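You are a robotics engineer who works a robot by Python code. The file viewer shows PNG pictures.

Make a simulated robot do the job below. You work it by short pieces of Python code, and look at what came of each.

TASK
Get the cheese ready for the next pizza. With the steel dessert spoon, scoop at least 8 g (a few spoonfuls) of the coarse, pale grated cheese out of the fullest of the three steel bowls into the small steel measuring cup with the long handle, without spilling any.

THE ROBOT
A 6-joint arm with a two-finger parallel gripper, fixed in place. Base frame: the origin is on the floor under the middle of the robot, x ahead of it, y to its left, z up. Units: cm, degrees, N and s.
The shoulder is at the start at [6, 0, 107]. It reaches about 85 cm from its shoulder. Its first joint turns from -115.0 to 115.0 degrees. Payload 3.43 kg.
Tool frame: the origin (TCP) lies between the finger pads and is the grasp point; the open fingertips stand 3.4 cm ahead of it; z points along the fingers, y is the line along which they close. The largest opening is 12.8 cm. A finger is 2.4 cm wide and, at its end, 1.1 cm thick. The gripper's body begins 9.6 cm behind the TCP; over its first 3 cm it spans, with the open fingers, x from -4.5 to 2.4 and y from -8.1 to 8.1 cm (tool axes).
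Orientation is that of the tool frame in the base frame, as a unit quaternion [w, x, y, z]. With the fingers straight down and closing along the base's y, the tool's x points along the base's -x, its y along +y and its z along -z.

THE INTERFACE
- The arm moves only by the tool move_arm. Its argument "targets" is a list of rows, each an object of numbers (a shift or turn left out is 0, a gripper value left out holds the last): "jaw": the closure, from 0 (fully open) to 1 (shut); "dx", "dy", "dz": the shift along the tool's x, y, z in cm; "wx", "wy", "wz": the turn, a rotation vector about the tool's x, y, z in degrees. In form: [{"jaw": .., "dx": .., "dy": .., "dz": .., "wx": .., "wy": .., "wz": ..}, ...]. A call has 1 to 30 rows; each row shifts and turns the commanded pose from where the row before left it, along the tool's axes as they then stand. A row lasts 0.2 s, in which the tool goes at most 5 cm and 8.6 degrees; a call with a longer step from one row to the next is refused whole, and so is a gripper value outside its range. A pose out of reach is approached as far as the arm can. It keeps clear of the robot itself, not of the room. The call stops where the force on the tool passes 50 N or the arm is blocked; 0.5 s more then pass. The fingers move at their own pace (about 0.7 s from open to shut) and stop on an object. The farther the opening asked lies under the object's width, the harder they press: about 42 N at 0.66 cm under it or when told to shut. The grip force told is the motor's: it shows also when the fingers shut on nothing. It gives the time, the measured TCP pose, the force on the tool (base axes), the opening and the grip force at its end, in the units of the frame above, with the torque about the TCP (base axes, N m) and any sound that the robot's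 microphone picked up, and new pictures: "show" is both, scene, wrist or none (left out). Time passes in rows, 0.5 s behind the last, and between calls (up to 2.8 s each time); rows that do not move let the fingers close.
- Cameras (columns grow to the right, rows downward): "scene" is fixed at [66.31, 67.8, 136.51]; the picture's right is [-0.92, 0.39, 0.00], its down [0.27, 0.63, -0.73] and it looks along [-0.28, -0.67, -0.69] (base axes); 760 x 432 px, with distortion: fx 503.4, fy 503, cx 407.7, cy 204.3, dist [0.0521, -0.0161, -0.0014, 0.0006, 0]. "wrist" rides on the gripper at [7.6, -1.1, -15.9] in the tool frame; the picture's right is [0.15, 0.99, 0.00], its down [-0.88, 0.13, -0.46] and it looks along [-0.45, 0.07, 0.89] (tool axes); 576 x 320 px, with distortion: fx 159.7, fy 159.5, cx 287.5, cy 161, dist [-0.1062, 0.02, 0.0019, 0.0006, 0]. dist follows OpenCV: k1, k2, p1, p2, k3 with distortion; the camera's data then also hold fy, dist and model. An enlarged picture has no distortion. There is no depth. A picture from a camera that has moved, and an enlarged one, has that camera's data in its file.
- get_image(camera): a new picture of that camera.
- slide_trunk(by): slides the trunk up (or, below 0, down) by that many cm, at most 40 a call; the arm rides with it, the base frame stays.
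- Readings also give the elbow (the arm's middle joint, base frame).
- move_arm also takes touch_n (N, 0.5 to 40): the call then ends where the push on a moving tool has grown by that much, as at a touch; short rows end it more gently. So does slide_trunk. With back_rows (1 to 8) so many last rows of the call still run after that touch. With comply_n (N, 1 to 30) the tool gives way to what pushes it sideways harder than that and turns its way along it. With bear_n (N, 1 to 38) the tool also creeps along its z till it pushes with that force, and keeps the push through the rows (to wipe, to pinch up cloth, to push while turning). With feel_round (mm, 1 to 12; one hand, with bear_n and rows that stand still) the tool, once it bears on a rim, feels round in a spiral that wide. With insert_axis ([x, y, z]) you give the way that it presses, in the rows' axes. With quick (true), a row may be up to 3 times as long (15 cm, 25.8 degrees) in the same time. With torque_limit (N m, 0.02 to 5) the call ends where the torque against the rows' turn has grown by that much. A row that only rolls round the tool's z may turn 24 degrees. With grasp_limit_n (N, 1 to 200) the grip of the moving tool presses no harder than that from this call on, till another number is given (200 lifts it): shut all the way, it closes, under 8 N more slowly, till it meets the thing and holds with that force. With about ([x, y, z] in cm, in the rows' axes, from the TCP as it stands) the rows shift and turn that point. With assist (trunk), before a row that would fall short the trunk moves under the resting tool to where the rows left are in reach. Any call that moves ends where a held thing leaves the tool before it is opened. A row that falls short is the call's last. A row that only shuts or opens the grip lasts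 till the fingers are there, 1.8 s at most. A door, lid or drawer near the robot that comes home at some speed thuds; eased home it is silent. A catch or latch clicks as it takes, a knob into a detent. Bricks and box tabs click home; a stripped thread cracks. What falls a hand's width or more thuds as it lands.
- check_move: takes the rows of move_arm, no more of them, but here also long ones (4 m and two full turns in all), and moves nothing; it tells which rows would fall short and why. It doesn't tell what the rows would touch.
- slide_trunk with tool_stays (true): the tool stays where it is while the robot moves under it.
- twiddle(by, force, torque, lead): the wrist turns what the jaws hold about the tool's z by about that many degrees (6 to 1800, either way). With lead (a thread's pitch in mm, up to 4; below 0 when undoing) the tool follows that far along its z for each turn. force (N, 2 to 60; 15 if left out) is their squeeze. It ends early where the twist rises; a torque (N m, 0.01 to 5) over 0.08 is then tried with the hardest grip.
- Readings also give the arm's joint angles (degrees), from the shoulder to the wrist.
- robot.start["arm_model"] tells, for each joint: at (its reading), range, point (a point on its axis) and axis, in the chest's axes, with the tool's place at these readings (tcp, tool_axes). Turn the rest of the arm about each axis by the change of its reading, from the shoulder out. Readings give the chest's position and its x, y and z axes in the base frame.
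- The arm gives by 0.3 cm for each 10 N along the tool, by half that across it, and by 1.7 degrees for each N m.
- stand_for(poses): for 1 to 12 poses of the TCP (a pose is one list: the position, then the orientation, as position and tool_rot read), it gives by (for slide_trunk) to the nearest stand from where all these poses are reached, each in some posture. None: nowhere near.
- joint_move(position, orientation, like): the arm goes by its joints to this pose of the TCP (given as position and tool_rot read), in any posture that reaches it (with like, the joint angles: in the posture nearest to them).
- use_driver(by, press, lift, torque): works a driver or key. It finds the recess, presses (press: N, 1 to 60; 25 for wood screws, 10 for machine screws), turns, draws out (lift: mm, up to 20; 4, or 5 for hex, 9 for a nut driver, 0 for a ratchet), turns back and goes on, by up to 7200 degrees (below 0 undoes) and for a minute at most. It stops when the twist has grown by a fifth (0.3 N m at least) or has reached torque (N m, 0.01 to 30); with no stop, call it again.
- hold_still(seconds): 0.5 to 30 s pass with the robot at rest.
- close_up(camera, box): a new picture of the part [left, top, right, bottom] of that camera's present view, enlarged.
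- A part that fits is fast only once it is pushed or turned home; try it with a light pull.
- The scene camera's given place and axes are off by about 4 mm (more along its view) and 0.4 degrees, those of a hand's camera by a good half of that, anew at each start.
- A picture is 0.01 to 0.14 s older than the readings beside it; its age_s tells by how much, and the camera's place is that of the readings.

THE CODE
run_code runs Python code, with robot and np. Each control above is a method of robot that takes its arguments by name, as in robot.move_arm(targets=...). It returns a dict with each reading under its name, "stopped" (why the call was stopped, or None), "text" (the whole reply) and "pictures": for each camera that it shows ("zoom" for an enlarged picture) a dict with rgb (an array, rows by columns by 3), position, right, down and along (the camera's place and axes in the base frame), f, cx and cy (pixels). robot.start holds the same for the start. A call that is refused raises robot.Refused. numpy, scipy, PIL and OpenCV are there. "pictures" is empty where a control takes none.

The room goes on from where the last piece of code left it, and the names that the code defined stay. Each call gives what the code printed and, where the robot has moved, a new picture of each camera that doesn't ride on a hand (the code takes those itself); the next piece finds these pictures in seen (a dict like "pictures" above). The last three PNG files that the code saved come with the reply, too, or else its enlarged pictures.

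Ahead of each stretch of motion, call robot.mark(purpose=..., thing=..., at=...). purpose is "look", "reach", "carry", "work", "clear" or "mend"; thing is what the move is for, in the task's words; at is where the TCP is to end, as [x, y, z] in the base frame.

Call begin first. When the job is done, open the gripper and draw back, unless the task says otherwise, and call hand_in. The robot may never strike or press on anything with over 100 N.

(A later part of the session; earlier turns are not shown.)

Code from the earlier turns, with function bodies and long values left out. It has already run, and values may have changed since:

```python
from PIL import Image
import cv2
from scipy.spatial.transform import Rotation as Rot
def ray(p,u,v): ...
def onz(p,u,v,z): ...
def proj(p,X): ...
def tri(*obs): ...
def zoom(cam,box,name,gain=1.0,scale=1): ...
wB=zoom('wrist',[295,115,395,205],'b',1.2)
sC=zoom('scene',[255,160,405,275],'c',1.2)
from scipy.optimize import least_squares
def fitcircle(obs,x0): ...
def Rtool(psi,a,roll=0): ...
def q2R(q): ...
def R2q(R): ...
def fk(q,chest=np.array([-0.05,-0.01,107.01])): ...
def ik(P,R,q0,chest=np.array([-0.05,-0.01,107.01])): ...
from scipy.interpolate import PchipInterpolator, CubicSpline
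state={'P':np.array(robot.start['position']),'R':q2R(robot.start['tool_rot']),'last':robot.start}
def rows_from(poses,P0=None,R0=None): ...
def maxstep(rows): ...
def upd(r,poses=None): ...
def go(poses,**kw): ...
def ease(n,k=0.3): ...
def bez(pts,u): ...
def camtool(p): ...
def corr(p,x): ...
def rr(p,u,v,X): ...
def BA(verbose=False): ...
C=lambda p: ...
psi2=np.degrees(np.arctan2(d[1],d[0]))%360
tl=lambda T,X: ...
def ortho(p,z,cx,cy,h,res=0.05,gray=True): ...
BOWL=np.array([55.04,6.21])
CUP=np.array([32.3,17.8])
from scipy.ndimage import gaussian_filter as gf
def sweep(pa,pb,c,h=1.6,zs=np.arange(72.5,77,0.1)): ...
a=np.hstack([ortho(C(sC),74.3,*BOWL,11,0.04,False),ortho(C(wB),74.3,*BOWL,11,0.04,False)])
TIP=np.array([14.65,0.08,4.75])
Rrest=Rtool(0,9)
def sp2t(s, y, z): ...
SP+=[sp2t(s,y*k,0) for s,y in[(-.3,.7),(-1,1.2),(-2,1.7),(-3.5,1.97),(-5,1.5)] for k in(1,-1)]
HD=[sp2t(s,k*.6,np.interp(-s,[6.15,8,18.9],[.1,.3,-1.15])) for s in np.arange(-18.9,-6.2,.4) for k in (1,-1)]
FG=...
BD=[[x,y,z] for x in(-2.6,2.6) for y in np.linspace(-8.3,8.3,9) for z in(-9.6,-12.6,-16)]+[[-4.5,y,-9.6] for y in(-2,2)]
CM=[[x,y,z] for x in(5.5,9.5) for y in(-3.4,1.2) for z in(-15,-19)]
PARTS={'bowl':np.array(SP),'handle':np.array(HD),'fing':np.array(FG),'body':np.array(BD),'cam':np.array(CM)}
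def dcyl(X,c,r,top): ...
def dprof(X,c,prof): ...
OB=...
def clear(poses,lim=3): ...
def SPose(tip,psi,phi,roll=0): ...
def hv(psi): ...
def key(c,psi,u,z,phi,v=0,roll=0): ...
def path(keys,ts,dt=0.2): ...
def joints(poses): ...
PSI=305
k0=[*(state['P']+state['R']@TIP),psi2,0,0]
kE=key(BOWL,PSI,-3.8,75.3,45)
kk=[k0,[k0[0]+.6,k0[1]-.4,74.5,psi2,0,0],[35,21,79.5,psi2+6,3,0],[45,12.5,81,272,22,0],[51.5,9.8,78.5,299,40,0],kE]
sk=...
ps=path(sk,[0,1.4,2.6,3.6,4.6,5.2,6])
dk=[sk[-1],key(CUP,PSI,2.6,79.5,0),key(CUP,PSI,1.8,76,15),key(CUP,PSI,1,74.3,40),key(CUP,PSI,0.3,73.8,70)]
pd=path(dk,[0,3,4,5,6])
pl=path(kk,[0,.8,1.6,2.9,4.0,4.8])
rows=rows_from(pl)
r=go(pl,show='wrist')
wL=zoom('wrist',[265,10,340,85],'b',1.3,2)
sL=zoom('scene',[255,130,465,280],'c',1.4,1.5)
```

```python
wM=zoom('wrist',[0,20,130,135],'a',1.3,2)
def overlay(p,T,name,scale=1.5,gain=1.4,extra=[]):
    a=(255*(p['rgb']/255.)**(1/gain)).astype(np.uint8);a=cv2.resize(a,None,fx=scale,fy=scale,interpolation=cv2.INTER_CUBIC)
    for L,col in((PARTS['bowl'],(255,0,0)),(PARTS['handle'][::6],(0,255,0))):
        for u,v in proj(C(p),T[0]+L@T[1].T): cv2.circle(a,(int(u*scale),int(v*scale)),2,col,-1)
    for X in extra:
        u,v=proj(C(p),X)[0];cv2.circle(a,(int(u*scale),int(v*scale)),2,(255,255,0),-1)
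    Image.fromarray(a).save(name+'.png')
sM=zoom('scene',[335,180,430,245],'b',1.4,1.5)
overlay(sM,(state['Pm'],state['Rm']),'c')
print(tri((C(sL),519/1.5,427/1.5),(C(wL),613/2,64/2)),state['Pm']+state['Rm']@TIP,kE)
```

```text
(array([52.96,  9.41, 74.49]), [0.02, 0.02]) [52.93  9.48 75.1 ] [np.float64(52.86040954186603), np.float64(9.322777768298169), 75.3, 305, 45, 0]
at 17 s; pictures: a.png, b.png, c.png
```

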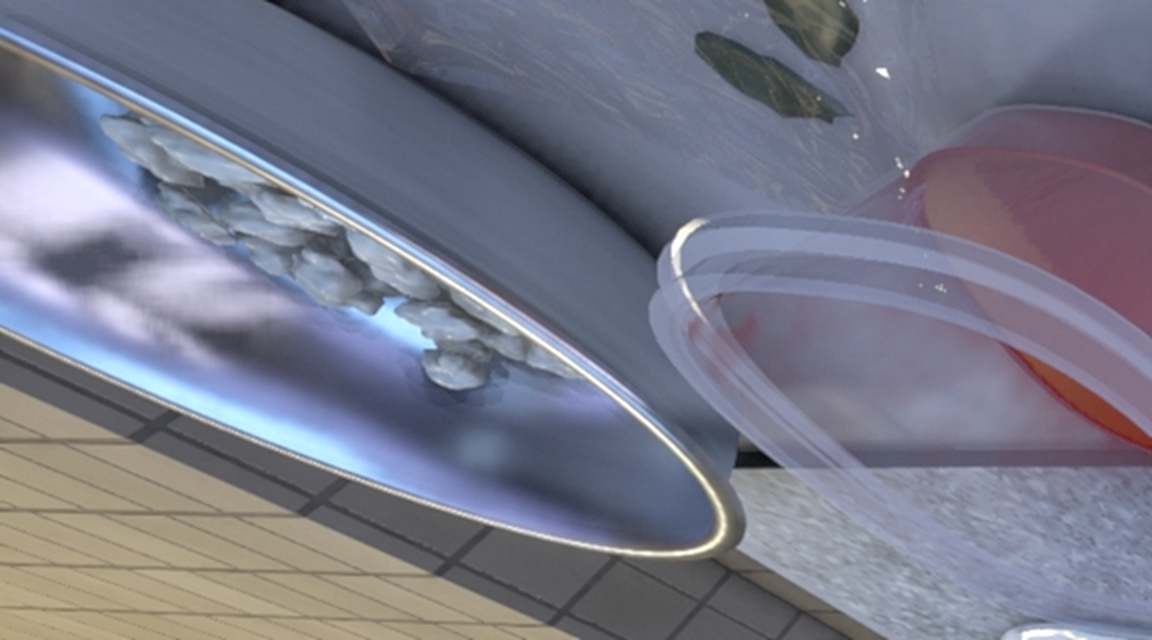

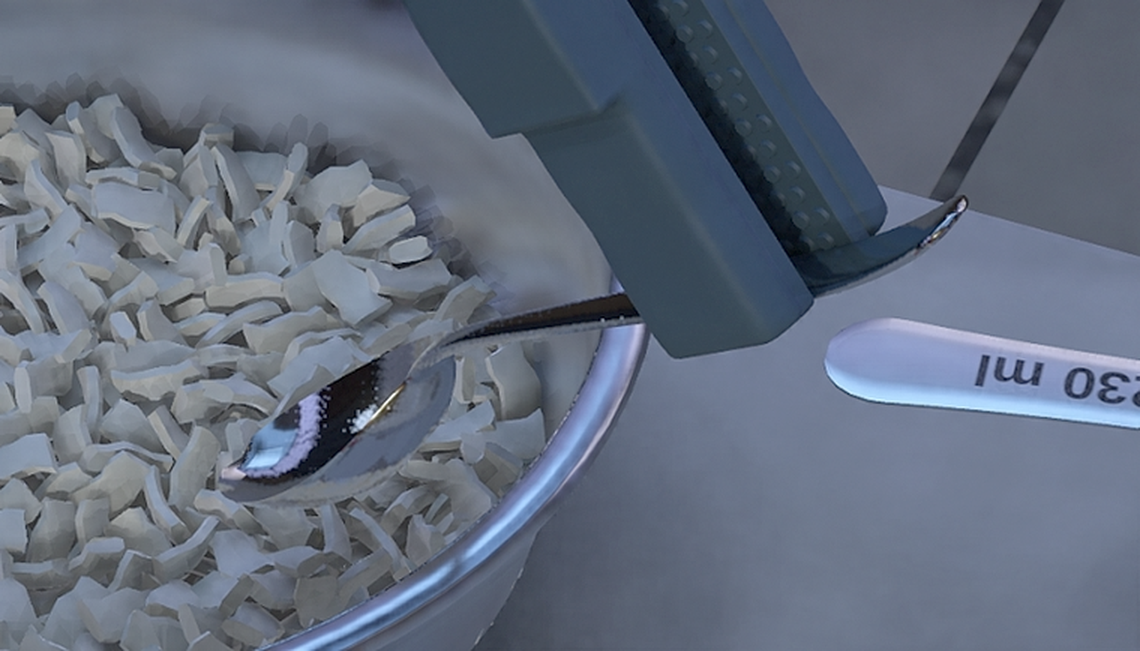

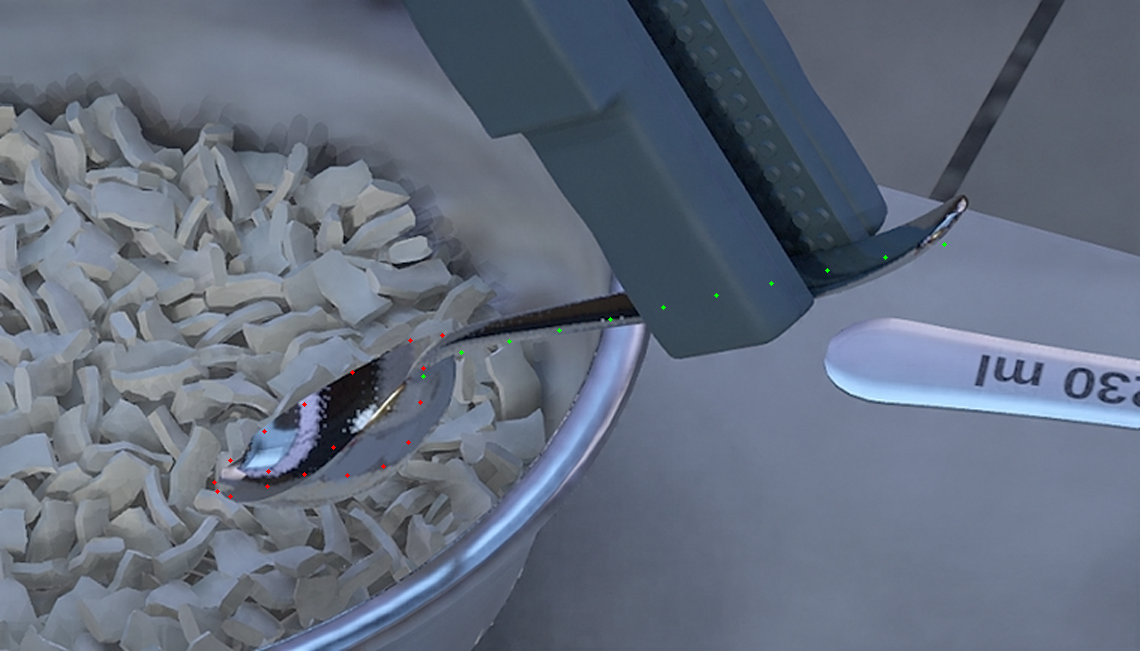

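```python
T4=(state['Pm'].copy(),state['Rm'].copy())
for n,a,b in(('tip',(219,487),(613,64)),('neck',(437,352),(540,558))):
    X,e=tri((C(sM),a[0]/1.5,a[1]/1.5),(C(wL),b[0]/2,b[1]/2));print(n,X,e,tl(T4,X),Rrest@(tl(T4,X)-TIP))
rimw=[(585,59),(535,98),(485,170),(450,255),(435,350),(445,440),(480,510),(515,540),(570,545),(630,510),(680,430),(704,330),(701,230),(680,130),(643,70)]
rims=np.array([(240,501),(290,501),(350,490),(400,463),(440,420),(455,380),(250,440),(300,395),(350,368),(400,345),(219,487)])/1.5
def rimpts(x):
    n=np.array([np.tan(np.radians(x[1])),np.tan(np.radians(x[2])),1.]);nW=T4[1]@Rrest.T@n;p0=T4[0]+T4[1]@sp2t(-3,0,x[0])
    out=[]
    for u,v in rimw:
        o,d=ray(C(wL),u/2,v/2);out.append(o+d*((p0-o)@nW)/(d@nW))
    return np.array(out)
def res(x):
    X=rimpts(x);X=np.vstack([X,X[:1]]);f=CubicSpline(np.arange(len(X)),X,bc_type='periodic');uv=proj(C(sM),f(np.linspace(0,len(X)-1,1500)))
    return [np.linalg.norm(uv-p,axis=1).min() for p in rims]
s=least_squares(res,[-.5,0,0],diff_step=1e-2,x_scale=[.1,1,1]);print(s.x,s.fun)
X=rimpts(s.x);print(np.array([Rrest@(tl(T4,x)-TIP) for x in X]))
overlay(sM,T4,'a',extra=X)
```

```text
tip [53.06  9.4  74.51] [0.11, 0.11] [15.11  0.02  5.15] [ 0.51  0.06 -0.32]
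neck [50.38 12.75 79.46] [0.25, 0.25] [8.74 0.28 3.66] [-6.01 -0.2   0.15]
[-0.43 -4.5   9.24] [18.78 15.42  0.96  6.09  7.67  5.13  1.89  5.97  4.2   5.59  2.01]
[[ 0.38  0.37 -0.22]
 [-0.08  0.99 -0.36]
 [-0.93  1.57 -0.52]
 [-1.96  1.93 -0.66]
 [-3.13  1.99 -0.76]
 [-4.27  1.68 -0.8 ]
 [-5.15  1.   -0.76]
 [-5.5   0.39 -0.69]
 [-5.47 -0.48 -0.55]
 [-4.9  -1.31 -0.37]
 [-3.78 -1.84 -0.19]
 [-2.52 -1.92 -0.08]
 [-1.36 -1.61 -0.04]
 [-0.28 -1.08 -0.04]
 [ 0.32 -0.44 -0.1 ]]
at 17 s; pictures: a.png
```

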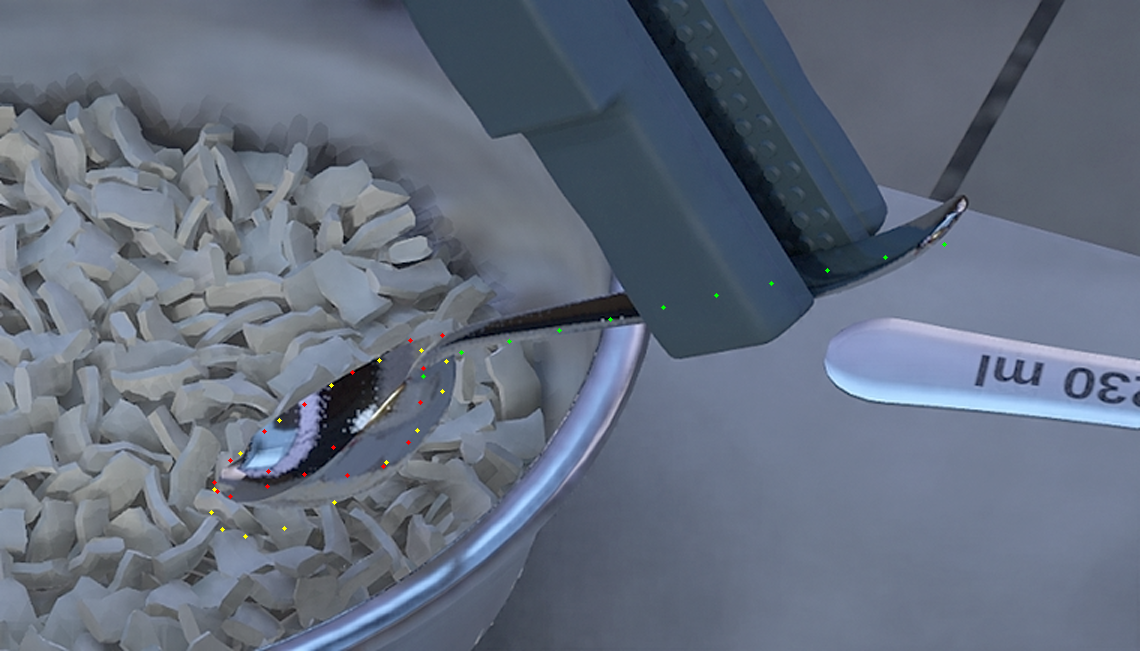

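```python
old=TIP.copy();TIP=np.array([15.0,0.04,5.08])
PARTS['bowl']=np.array(SP)+(TIP-old)*0.8
kE=[*(state['P']+state['R']@TIP),PSI,45,0]
sk=[kE,key(BOWL,PSI,-1,71.9,43),key(BOWL,PSI,2.5,71.4,35),key(BOWL,PSI,5.2,72.1,27),key(BOWL,PSI,5.8,74.8,18),key(BOWL,PSI,5.2,77.6,8),key(BOWL,PSI,4.5,79.8,0)]
ps=path(sk,[0,1.2,2.4,3.4,4.4,5.2,6]);print(maxstep(rows_from(ps)),clear(ps))
robot.mark(purpose='work',thing='grated cheese',at=ps[-1][0].tolist())
r=go(ps,touch_n=3);state['k']=sk[-1];print(r['text'])
def look3():
    global wL,sL,wf
    wf=robot.get_image(camera='wrist')['pictures']['wrist']
    Image.fromarray(wf['rgb']).resize((1152,640),Image.LANCZOS).save('a.png')
    wL=zoom('wrist',[265,10,340,85],'b',1.3,2)
    sL=zoom('scene',[255,140,445,280],'c',1.4,1.5)
look3()
```

```text
(np.float64(0.8974903815716366), np.float64(2.640573849412661)) {('bowl', 'cbowl'): (1.19, 11), ('handle', 'cbowl'): (1.58, 17), ('fing', 'cbowl'): (1.15, 17)}
t 23.5 stop None pos [48.53, 15.4, 82.32] err [-0.17  0.07 -0.15] [ 0.29 -0.23  0.11] F [1.0, 1.0, -1.1] M [0.09, 0.03, 0.03] open 1.05 41.5 q [-24.6, 39.9, 0.0, 98.7, -13.2, 40.3, -90.4] []
t: 23.5
position: [48.53, 15.4, 82.32]
tool_rot: [0.033, 0.884, -0.461, 0.069]
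wrist_force: [1.0, 1.0, -1.1]
moment: [0.09, 0.03, 0.03]
opening: 1.05
gripper_force: 41.5
joint angles: [-24.6, 39.9, 0.0, 98.7, -13.2, 40.3, -90.4]
elbow: [25.69, 9.11, 127.44]
joints allow a turn about the tool's z of: [260.0, -80.0]
trunk travel left (down, up): [-75.0, 24.0]
chest position: [-0.05, -0.01, 107.01]
chest axes: [[1.0, 0.0, 0.0], [0.0, 1.0, 0.0], [0.0, 0.0, 1.0]]
at 24 s; pictures: scene, a.png, b.png, c.png
```

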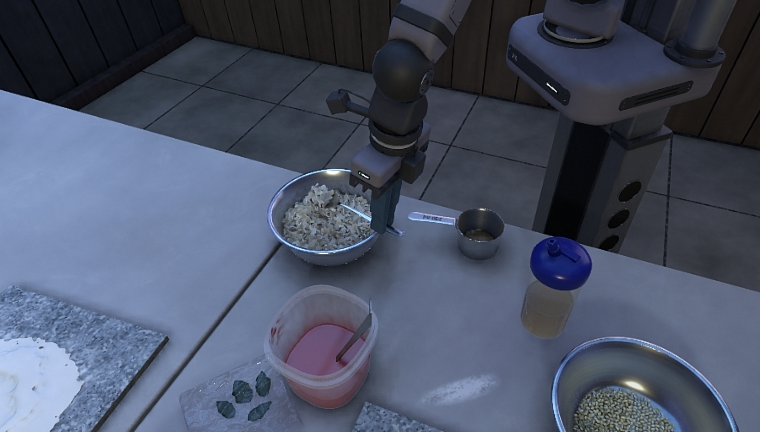

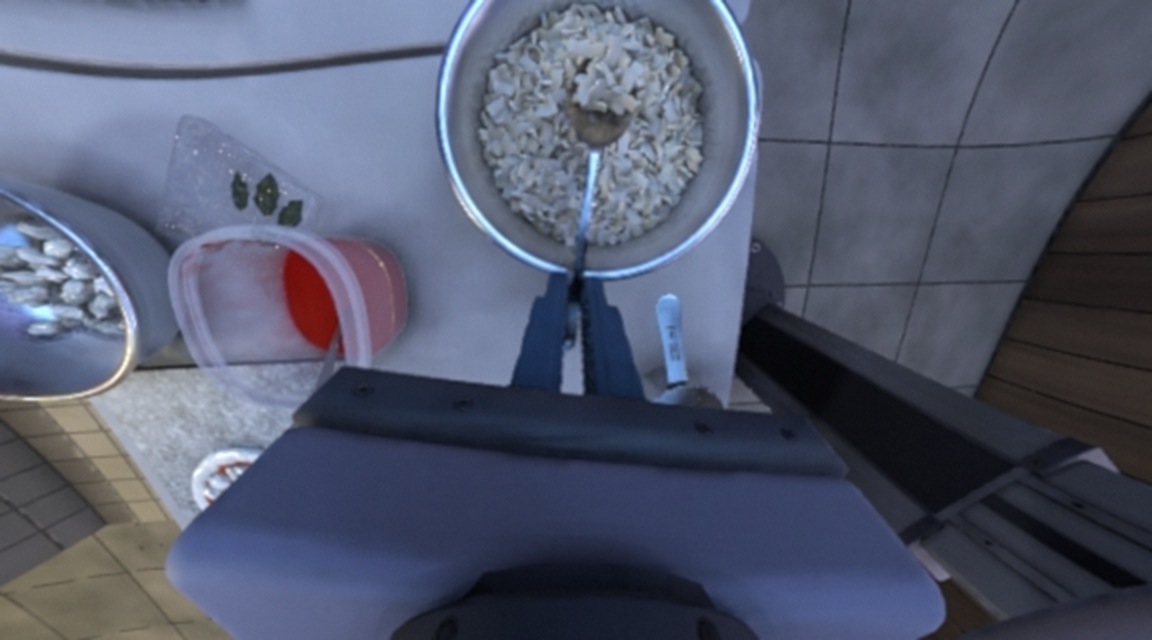

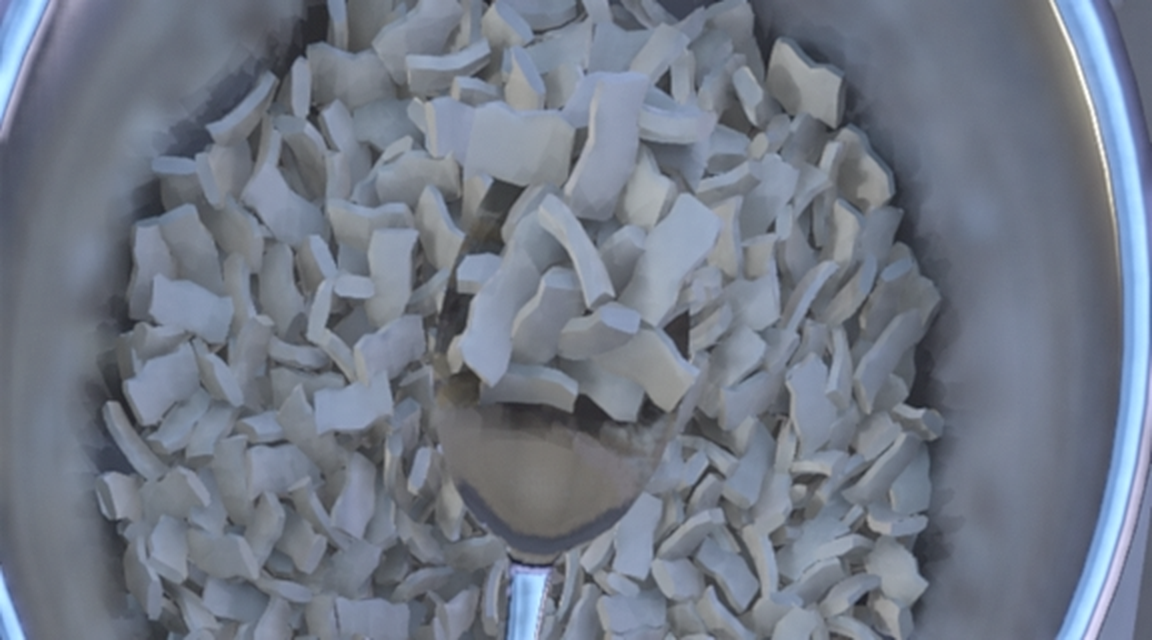

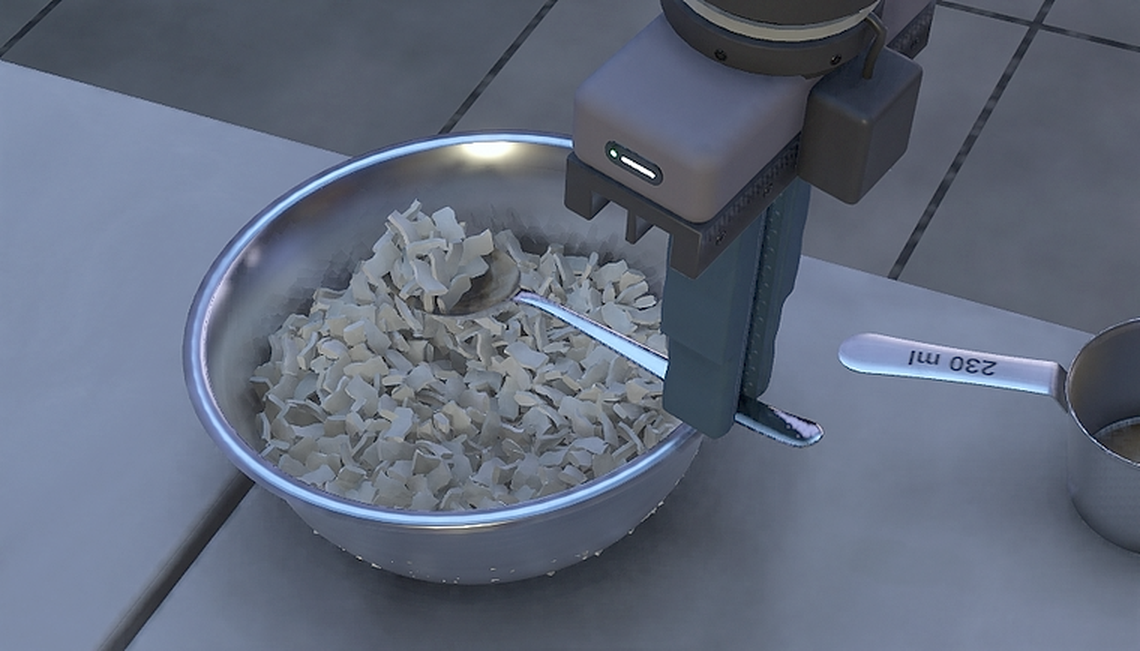

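```python
sM=zoom('scene',[295,175,355,220],'a',1.4,1.5)
wM=zoom('wrist',[275,15,330,78],'b',1.3,2)
r=robot.hold_still(seconds=1.0);print(r['text'])
wM2=zoom('wrist',[275,15,330,78],'c',1.3,2)
```

```text
t: 24.6
position: [48.55, 15.41, 82.32]
tool_rot: [0.033, 0.884, -0.461, 0.068]
wrist_force: [-1.3, 0.3, -0.2]
mean force: [-0.16, -0.01, -0.38]
moment: [0.05, 0.01, 0.0]
opening: 1.05
gripper_force: 42.7
joint angles: [-24.5, 39.9, 0.0, 98.7, -13.1, 40.3, -90.5]
elbow: [25.69, 9.11, 127.44]
trunk travel left (down, up): [-75.0, 24.0]
chest position: [-0.05, -0.01, 107.01]
chest axes: [[1.0, 0.0, 0.0], [0.0, 1.0, 0.0], [0.0, 0.0, 1.0]]
at 25 s; pictures: scene, a.png, b.png, c.png
```

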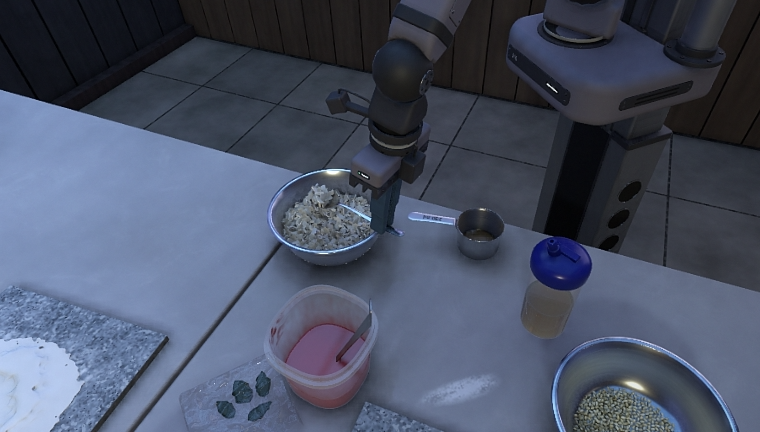

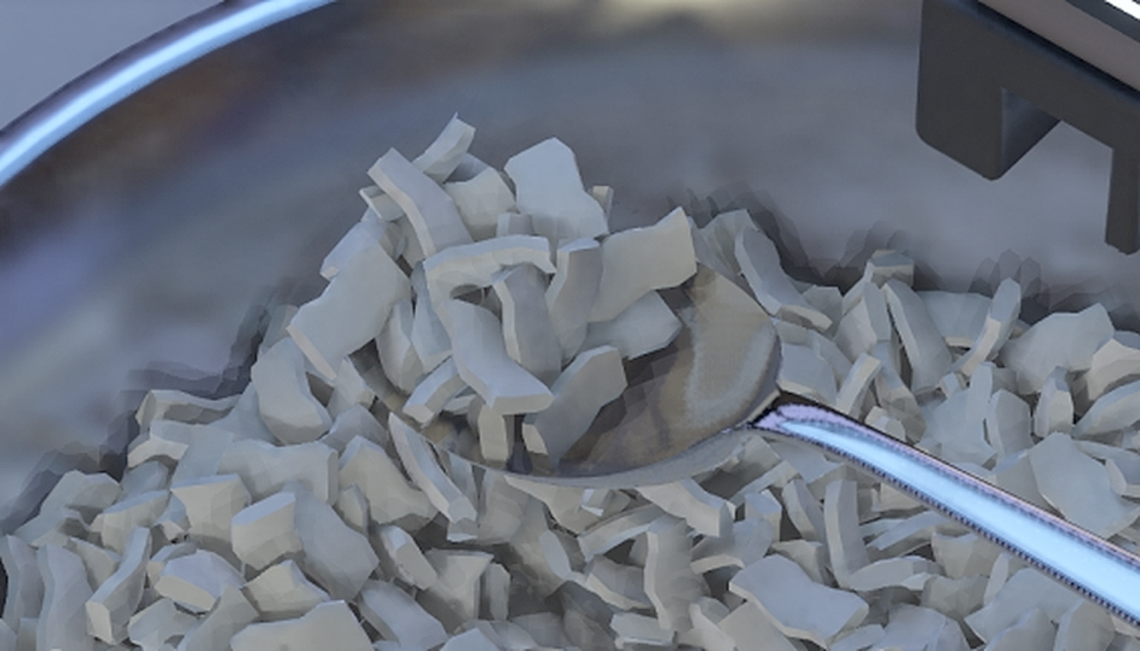

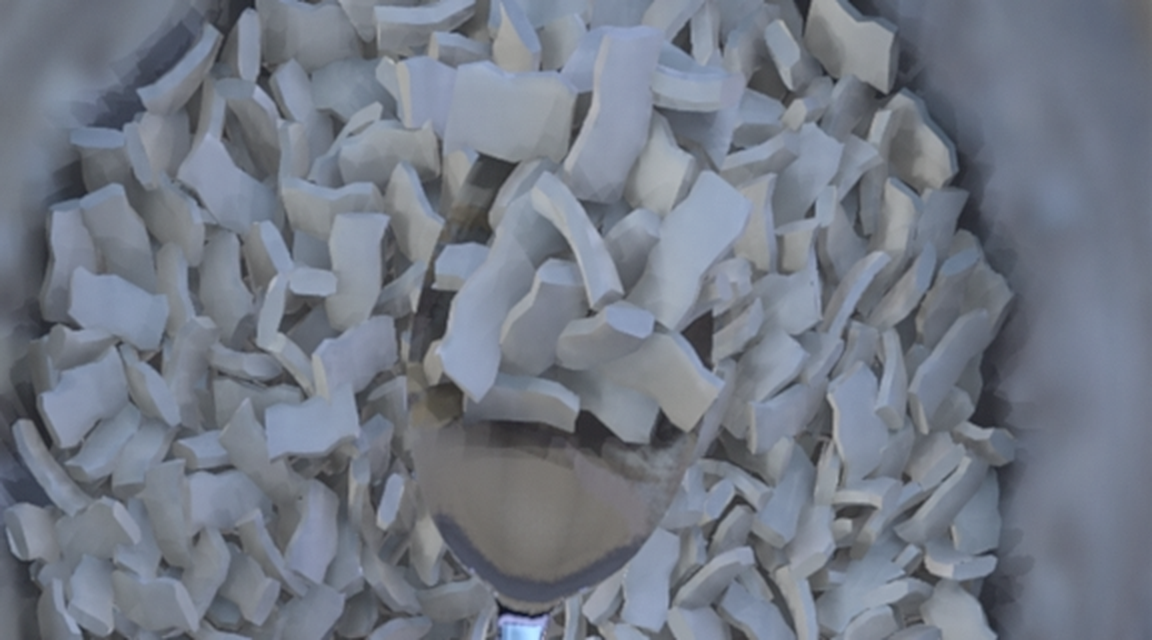

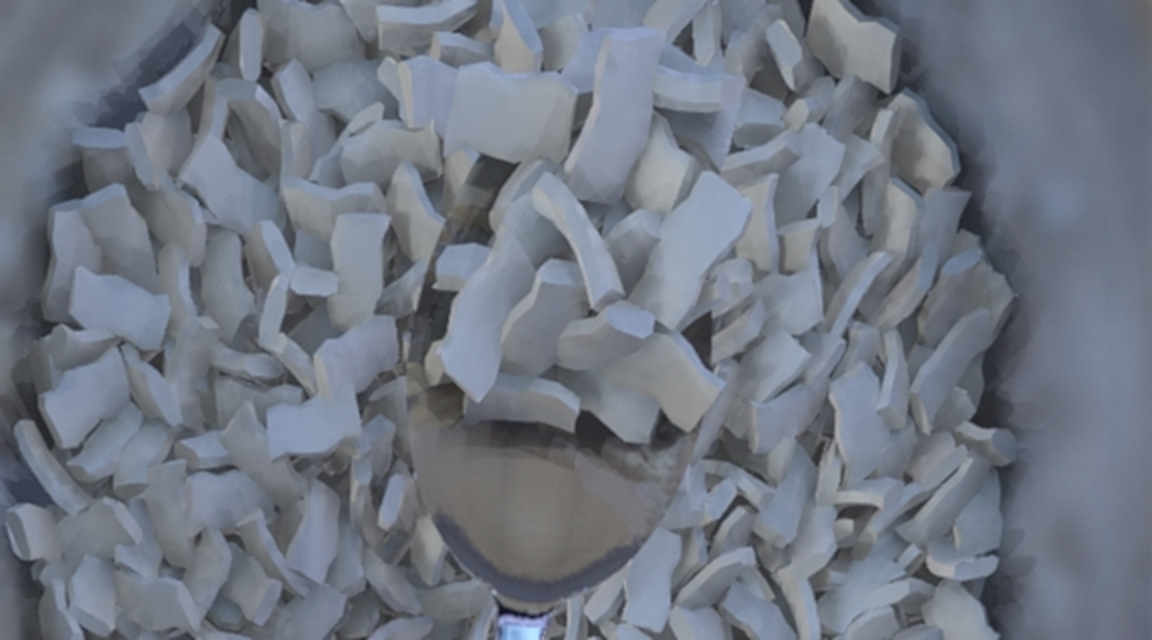

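```python
def jig(k0,k1,amp=0.5):
    k0=np.array(k0,float);k1=np.array(k1,float);h=hv(k0[3]+25);out=[]
    for i,a in enumerate([.6,-1,1,-.6,0]):
        k=k0+(k1-k0)*min(1,(i+1)/4);k[:2]+=h*amp*a;out.append(SPose(k[:3],*k[3:]))
    return out
kJ=key(BOWL,PSI,4.2,80.4,-5)
pj=jig(state['k'],kJ);print(maxstep(rows_from(pj)),clear(pj))
robot.mark(purpose='work',thing='grated cheese',at=pj[-1][0].tolist())
r=go(pj);state['k']=kJ
sM=zoom('scene',[295,170,355,215],'a',1.4,1.5)
wM=zoom('wrist',[275,15,330,78],'b',1.3,2)
```

```text
(np.float64(0.9321628767448769), np.float64(1.2500000000000009)) {('handle', 'cbowl'): (1.47, 4), ('fing', 'cbowl'): (1.11, 4)}
t 26.0 stop None pos [48.49, 15.73, 81.41] err [ 0.06  0.01 -0.29] [ 0.06 -0.18  0.1 ] F [0.4, -0.5, -0.9] M [0.05, 0.02, -0.05] open 1.05 41.9 q [-28.1, 41.1, 0.0, 99.6, -22.0, 39.6, -79.8] []
at 26 s; pictures: scene, a.png, b.png
```

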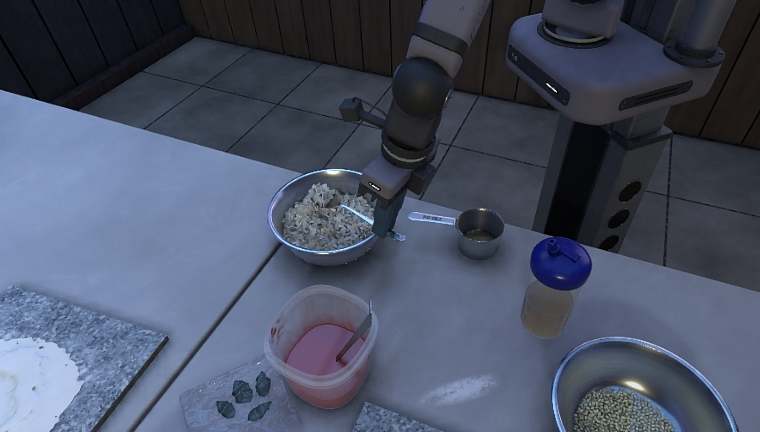

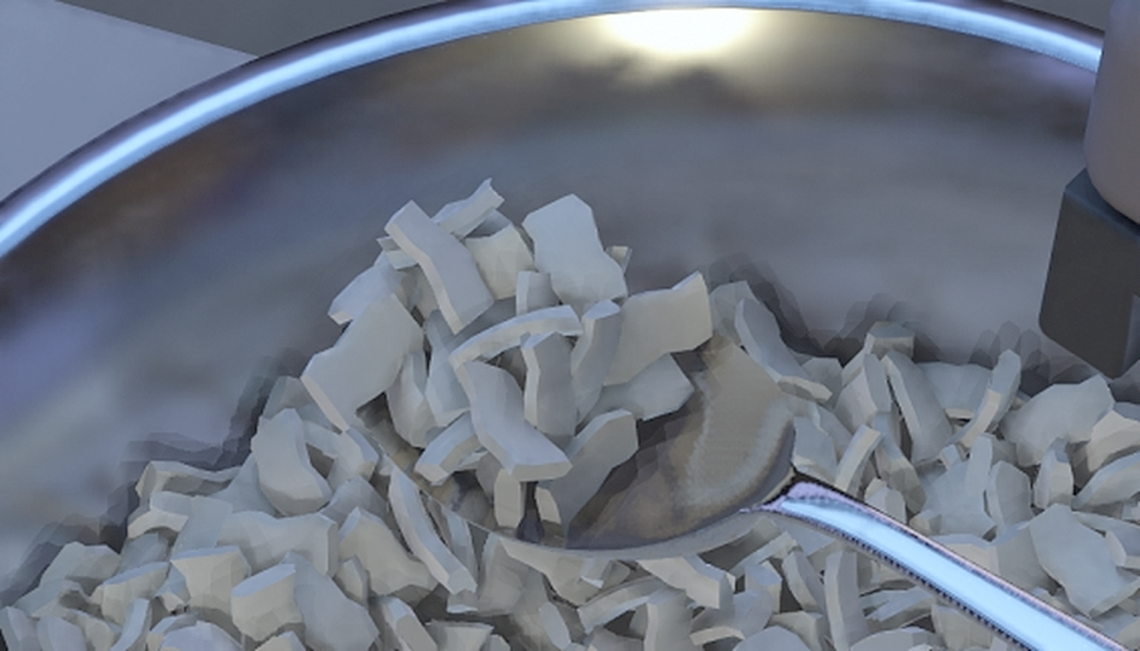

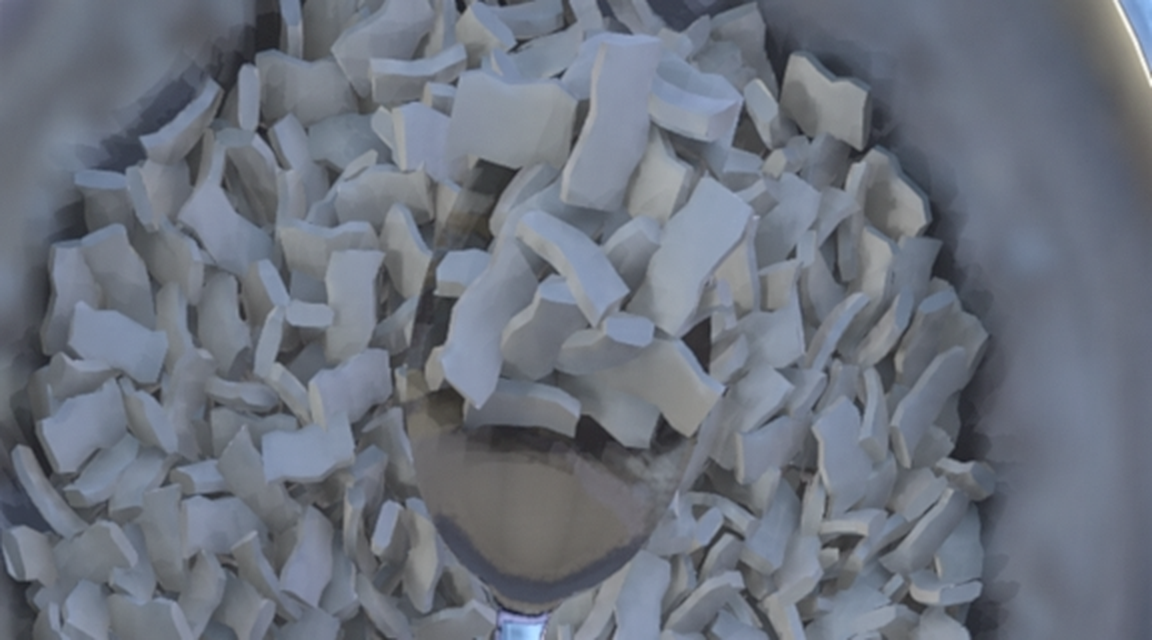

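```python
def mj(t): return 10*t**3-15*t**4+6*t**5
def bpath(keys,n,prof=None):
    us=mj(np.arange(1,n+1)/n) if prof is None else ease(n,prof)
    return [SPose(k[:3],*k[3:]) for k in [bez(keys,u) for u in us]]
kC=key(CUP,PSI,1.5,77.6,-3)
def carry_keys(k0): return [k0,[48,6.5,81,PSI+3,-5,0],[36,14,80.5,PSI+4,-5,0],kC]
pc=bpath(carry_keys(state['k']),21);print(maxstep(rows_from(pc)),clear(pc));joints(pc)
print(robot.check_move(targets=rows_from(pc))['text'])
```

```text
(np.float64(2.9021514233755186), np.float64(0.5256772169219281)) {('handle', 'cbowl'): (1.47, 0), ('fing', 'cbowl'): (1.12, 0), ('bowl', 'cbowl'): (1.92, 7), ('fing', 'bottle'): (1.5, 13), ('body', 'bottle'): (1.45, 20), ('bowl', 'cup'): (1.66, 20)}
qmin [-65.81  30.67  -0.    99.49 -24.62  34.69 -80.01] qmax [-28.06  40.89   0.   120.78 -18.11  40.   -43.65] maxstep [4.29 1.65 0.   3.18 1.02 0.9  4.02]
every row is in reach
at 26 s; pictures: scene
```

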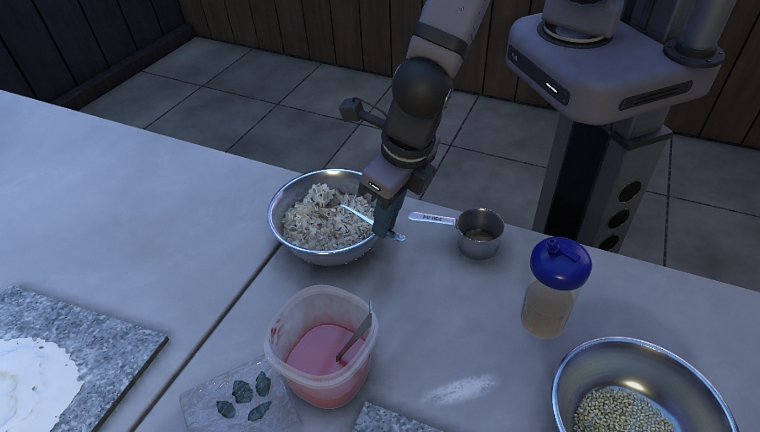

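```python
kC=key(CUP,311,1.5,78.2,0)
def carry_keys(k0): return [k0,[48,5.5,81.3,PSI+5,-5,0],[35,14,81.5,PSI+8,-5,0],kC]
pc=bpath(carry_keys(state['k']),21);print(maxstep(rows_from(pc)),clear(pc))
robot.mark(purpose='carry',thing='grated cheese',at=pc[-1][0].tolist())
r=go(pc);state['k']=kC
wf=robot.get_image(camera='wrist')['pictures']['wrist']
Image.fromarray(wf['rgb']).resize((1152,640),Image.LANCZOS).save('a.png')
wL=zoom('wrist',[265,10,340,85],'b',1.3,2)
sL=zoom('scene',[385,175,545,285],'c',1.4,1.5)
```

```text
(np.float64(3.03839897927658), np.float64(0.8657290222985355)) {('handle', 'cbowl'): (1.47, 0), ('fing', 'cbowl'): (1.12, 0), ('bowl', 'cbowl'): (2.23, 7), ('bowl', 'cup'): (2.4, 20)}
t 30.4 stop None pos [23.04, 28.49, 80.77] err [-0.03  0.01 -0.1 ] [ 0.14 -0.11  0.08] F [0.0, 0.3, -0.6] M [0.04, 0.0, -0.01] open 1.03 41.7 q [-65.4, 29.9, 0.0, 123.2, -15.8, 31.4, -51.7] []
at 30 s; pictures: scene, a.png, b.png, c.png
```

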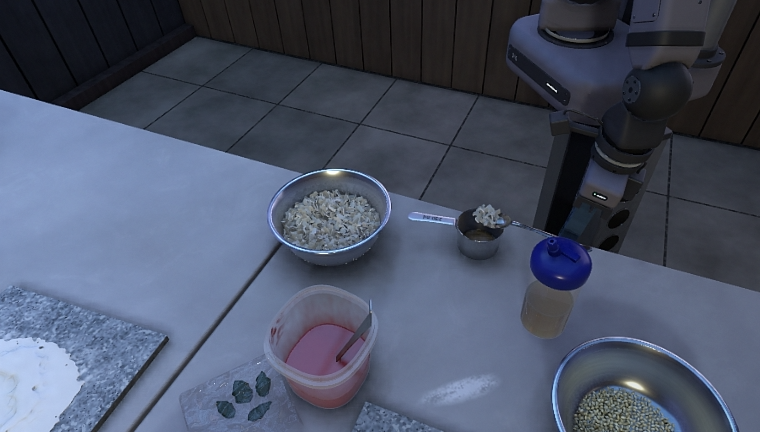

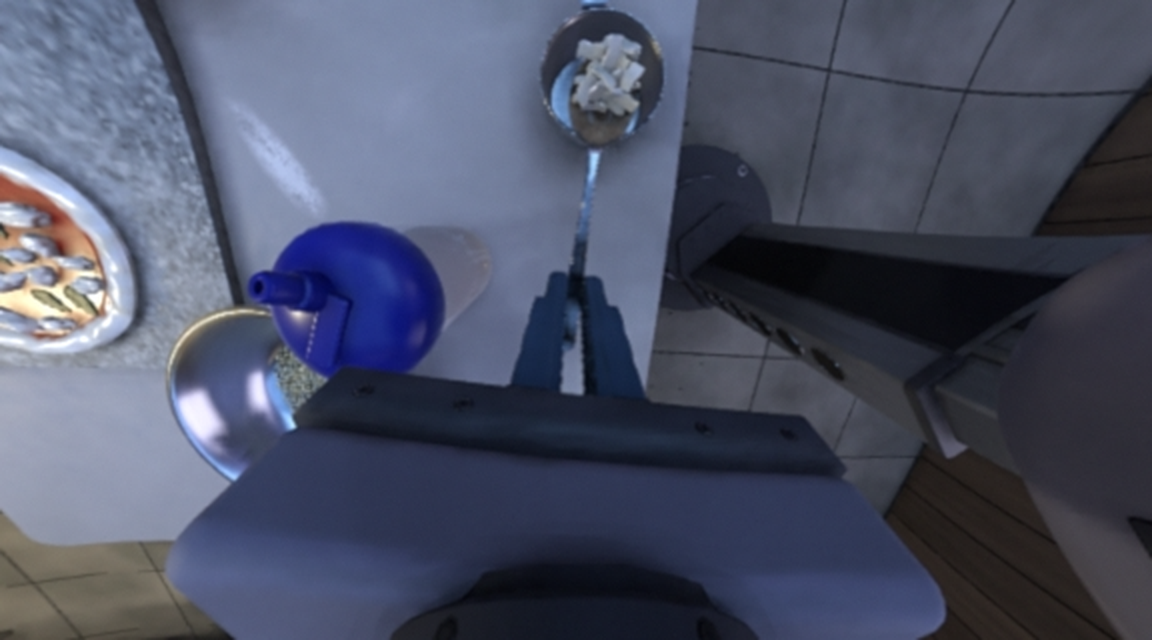

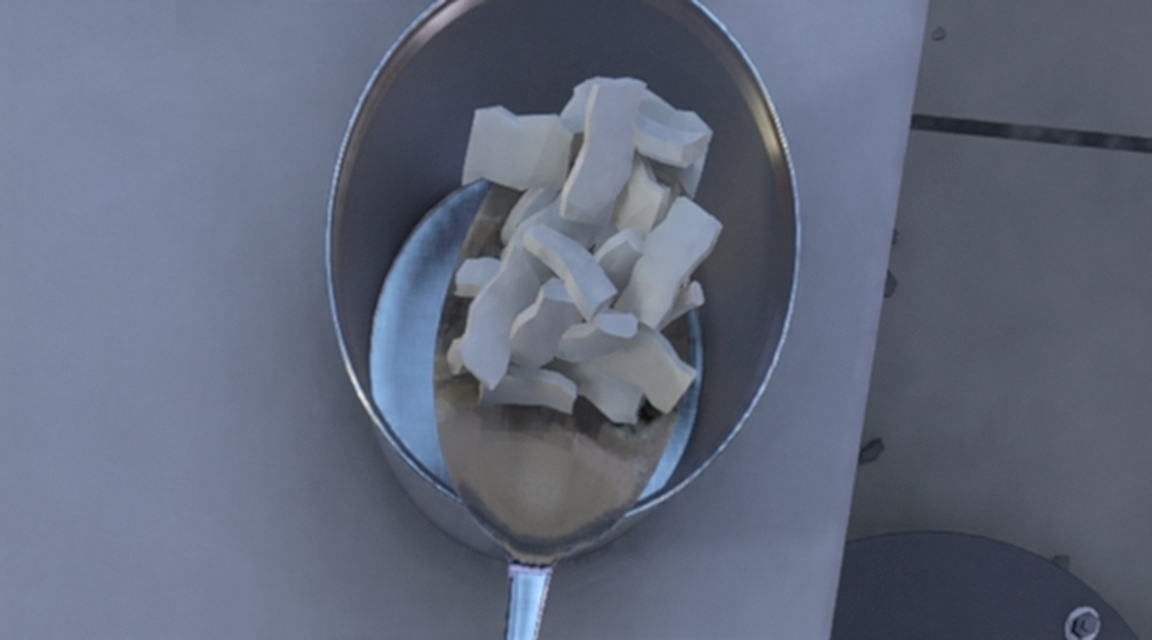

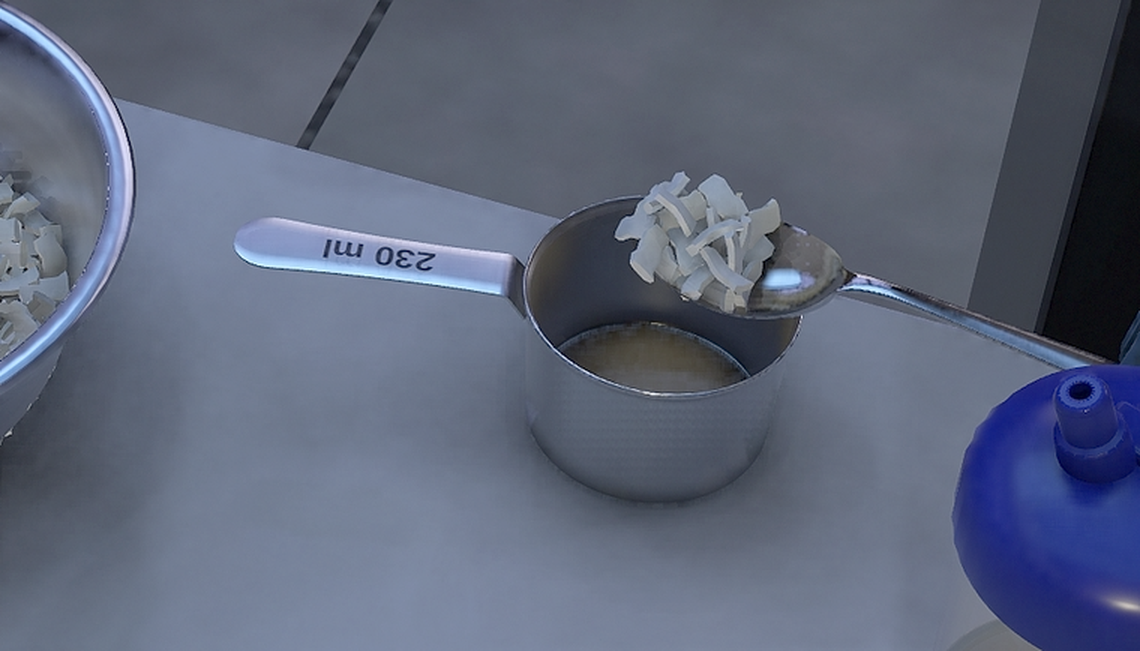

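```python
print([onz(C(wL),u/2,v/2,75.02)[:2]-CUP for u,v in[(326,240),(800,240),(400,455),(700,470),(440,3),(695,3)]])
print([round(float(np.linalg.norm(onz(C(wL),u/2,v/2,75.02)[:2]-CUP)),2) for u,v in[(326,240),(800,240),(400,455),(700,470),(440,3),(695,3)]])
dk=[kC,key(CUP,311,1.6,75.7,12),key(CUP,310,1.4,74.2,26),key(CUP,308,0.8,73.4,46),key(CUP,305,0.0,73.3,68)]
pd=path(dk,[0,1.0,1.8,2.8,4.0]);print(maxstep(rows_from(pd)),clear(pd));joints(pd)
print(robot.check_move(targets=rows_from(pd))['text'])
robot.mark(purpose='work',thing='grated cheese into the measuring cup',at=pd[-1][0].tolist())
r=go(pd);state['k']=dk[-1]
wf=robot.get_image(camera='wrist')['pictures']['wrist']
Image.fromarray(wf['rgb']).resize((1152,640),Image.LANCZOS).save('a.png')
wL=zoom('wrist',[265,10,340,85],'b',1.3,2)
sL=zoom('scene',[385,175,545,285],'c',1.4,1.5)
```

```text
[array([2.93, 2.63]), array([-2.22, -3.44]), array([-0.19,  3.76]), array([-3.82, -0.13]), array([ 4.03, -0.86]), array([ 1.41, -3.96])]
[3.94, 4.1, 3.77, 3.82, 4.12, 4.21]
(np.float64(1.1717432983745266), np.float64(4.861526633908705)) {('bowl', 'cup'): (0.86, 7), ('handle', 'cup'): (2.58, 7)}
qmin [ -64.62   23.07   -0.    117.14  -14.68   25.69 -158.43] qmax [ -4.61  38.81   0.   130.09  50.67  72.93 -53.53] maxstep [4.06 2.77 0.   2.18 7.64 5.06 9.9 ]
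every row is in reach
t 34.8 stop None pos [30.5, 20.65, 88.66] err [ 0.1   0.07 -0.11] [ 0.21 -0.28 -0.04] F [0.9, -1.0, 0.3] M [-0.01, 0.04, 0.01] open 1.02 41.9 q [-4.6, 39.2, 0.0, 117.2, 51.0, 72.9, -159.0] []
at 35 s; pictures: scene, a.png, b.png, c.png
```

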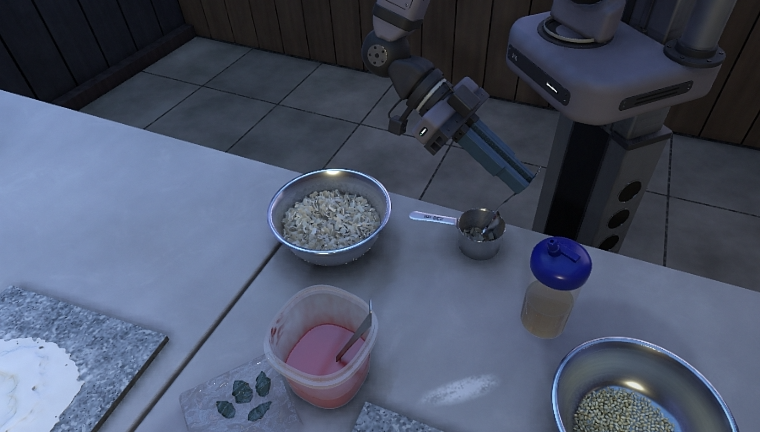

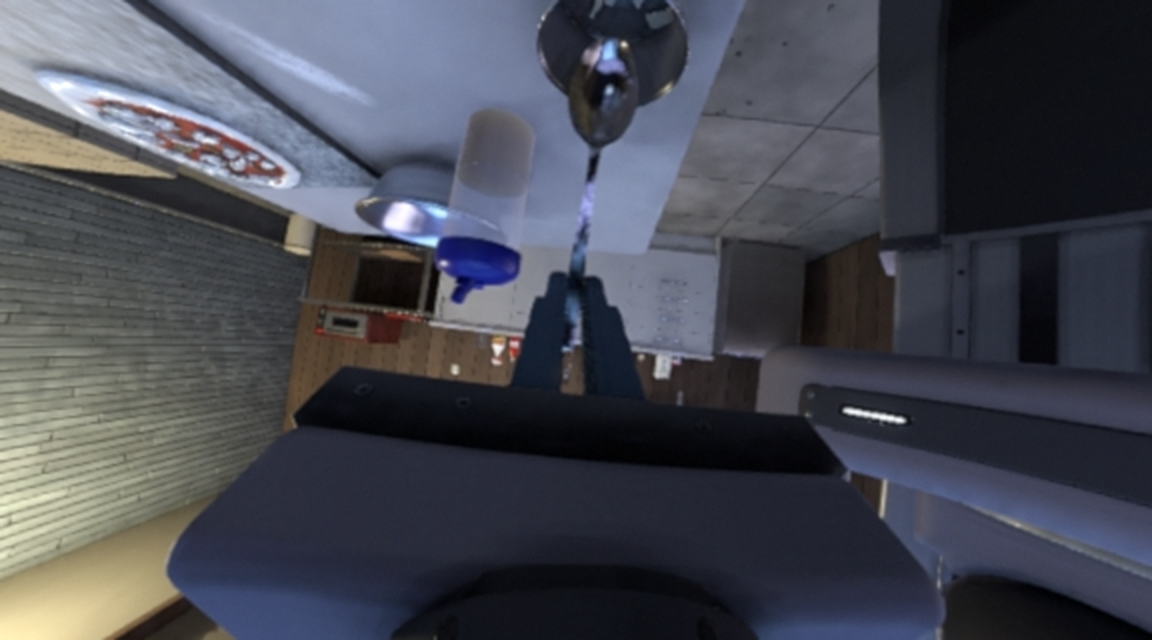

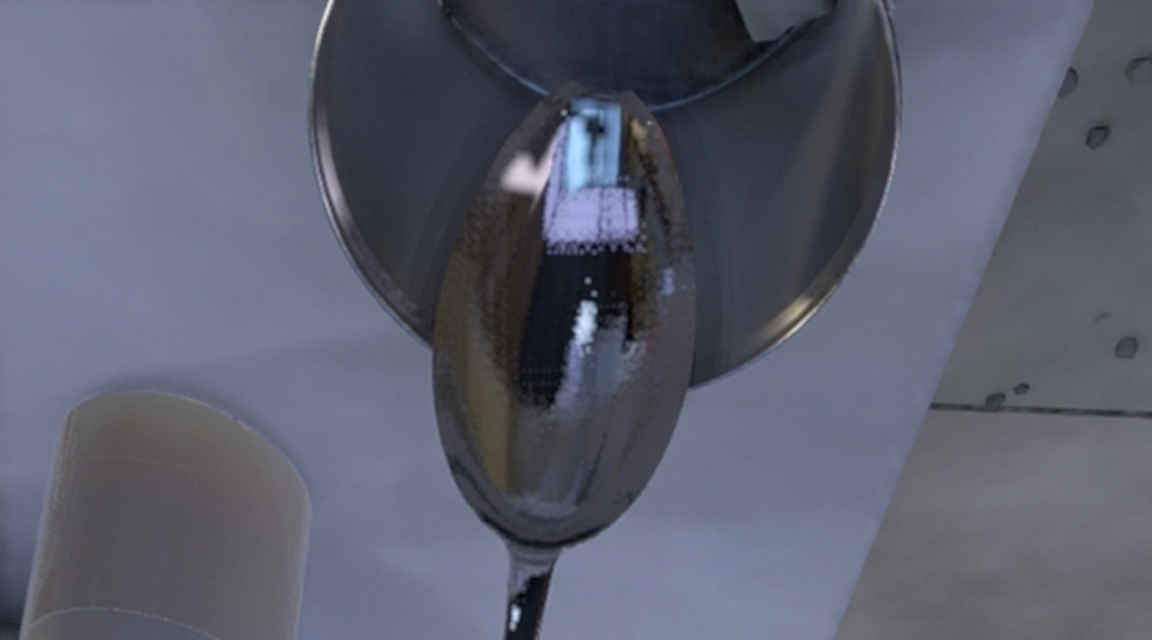

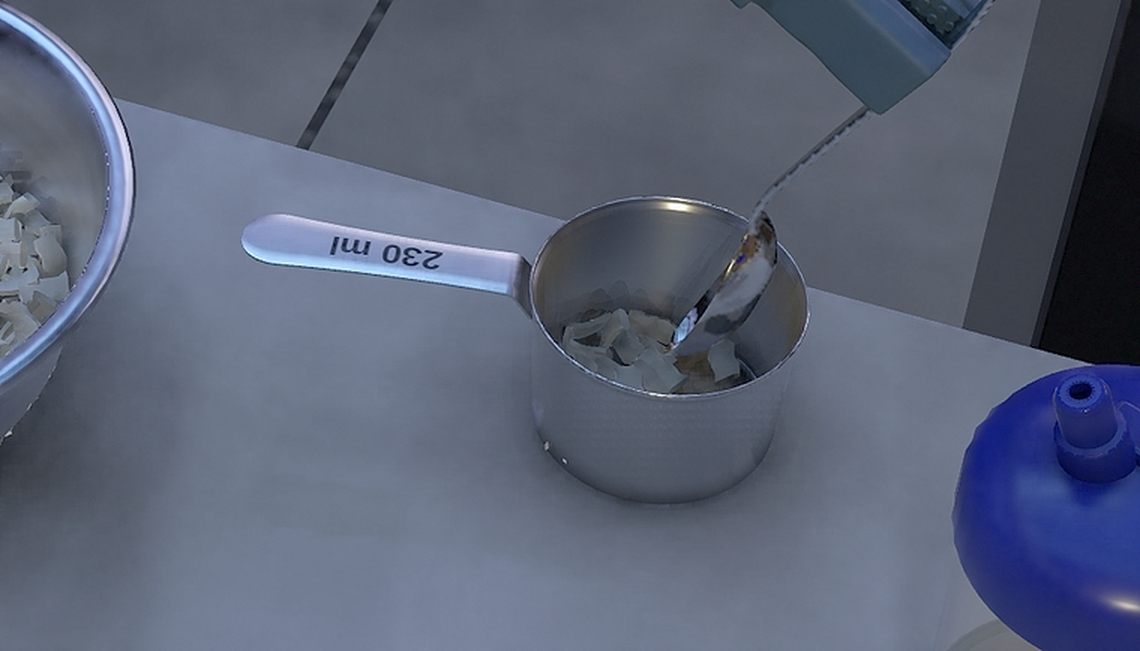

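```python
T5=(state['Pm'].copy(),state['Rm'].copy())
for n,a,b in(('tip',(671,351),(600,88)),('neck',(757,212),(533,548))):
    X,e=tri((C(sL),a[0]/1.5,a[1]/1.5),(C(wL),b[0]/2,b[1]/2));print(n,X,e,tl(T5,X),Rrest@(tl(T5,X)-TIP))
wK2=zoom('wrist',[250,115,325,180],'a',1.6,2)
sM=zoom('scene',[455,155,565,255],'b',1.6,1.5)
overlay(sM,T5,'c',gain=1.6,extra=[[*(CUP+3.96*hv(a)),75.02] for a in range(0,360,20)])
```

```text
tip [31.99 18.34 73.09] [0.09, 0.09] [14.79  0.14  5.59] [-0.13 -0.1  -0.54]
neck [30.92 19.6  79.17] [0.17, 0.17] [8.72 0.28 3.9 ] [-6.39 -0.24  0.18]
at 35 s; pictures: a.png, b.png, c.png
```

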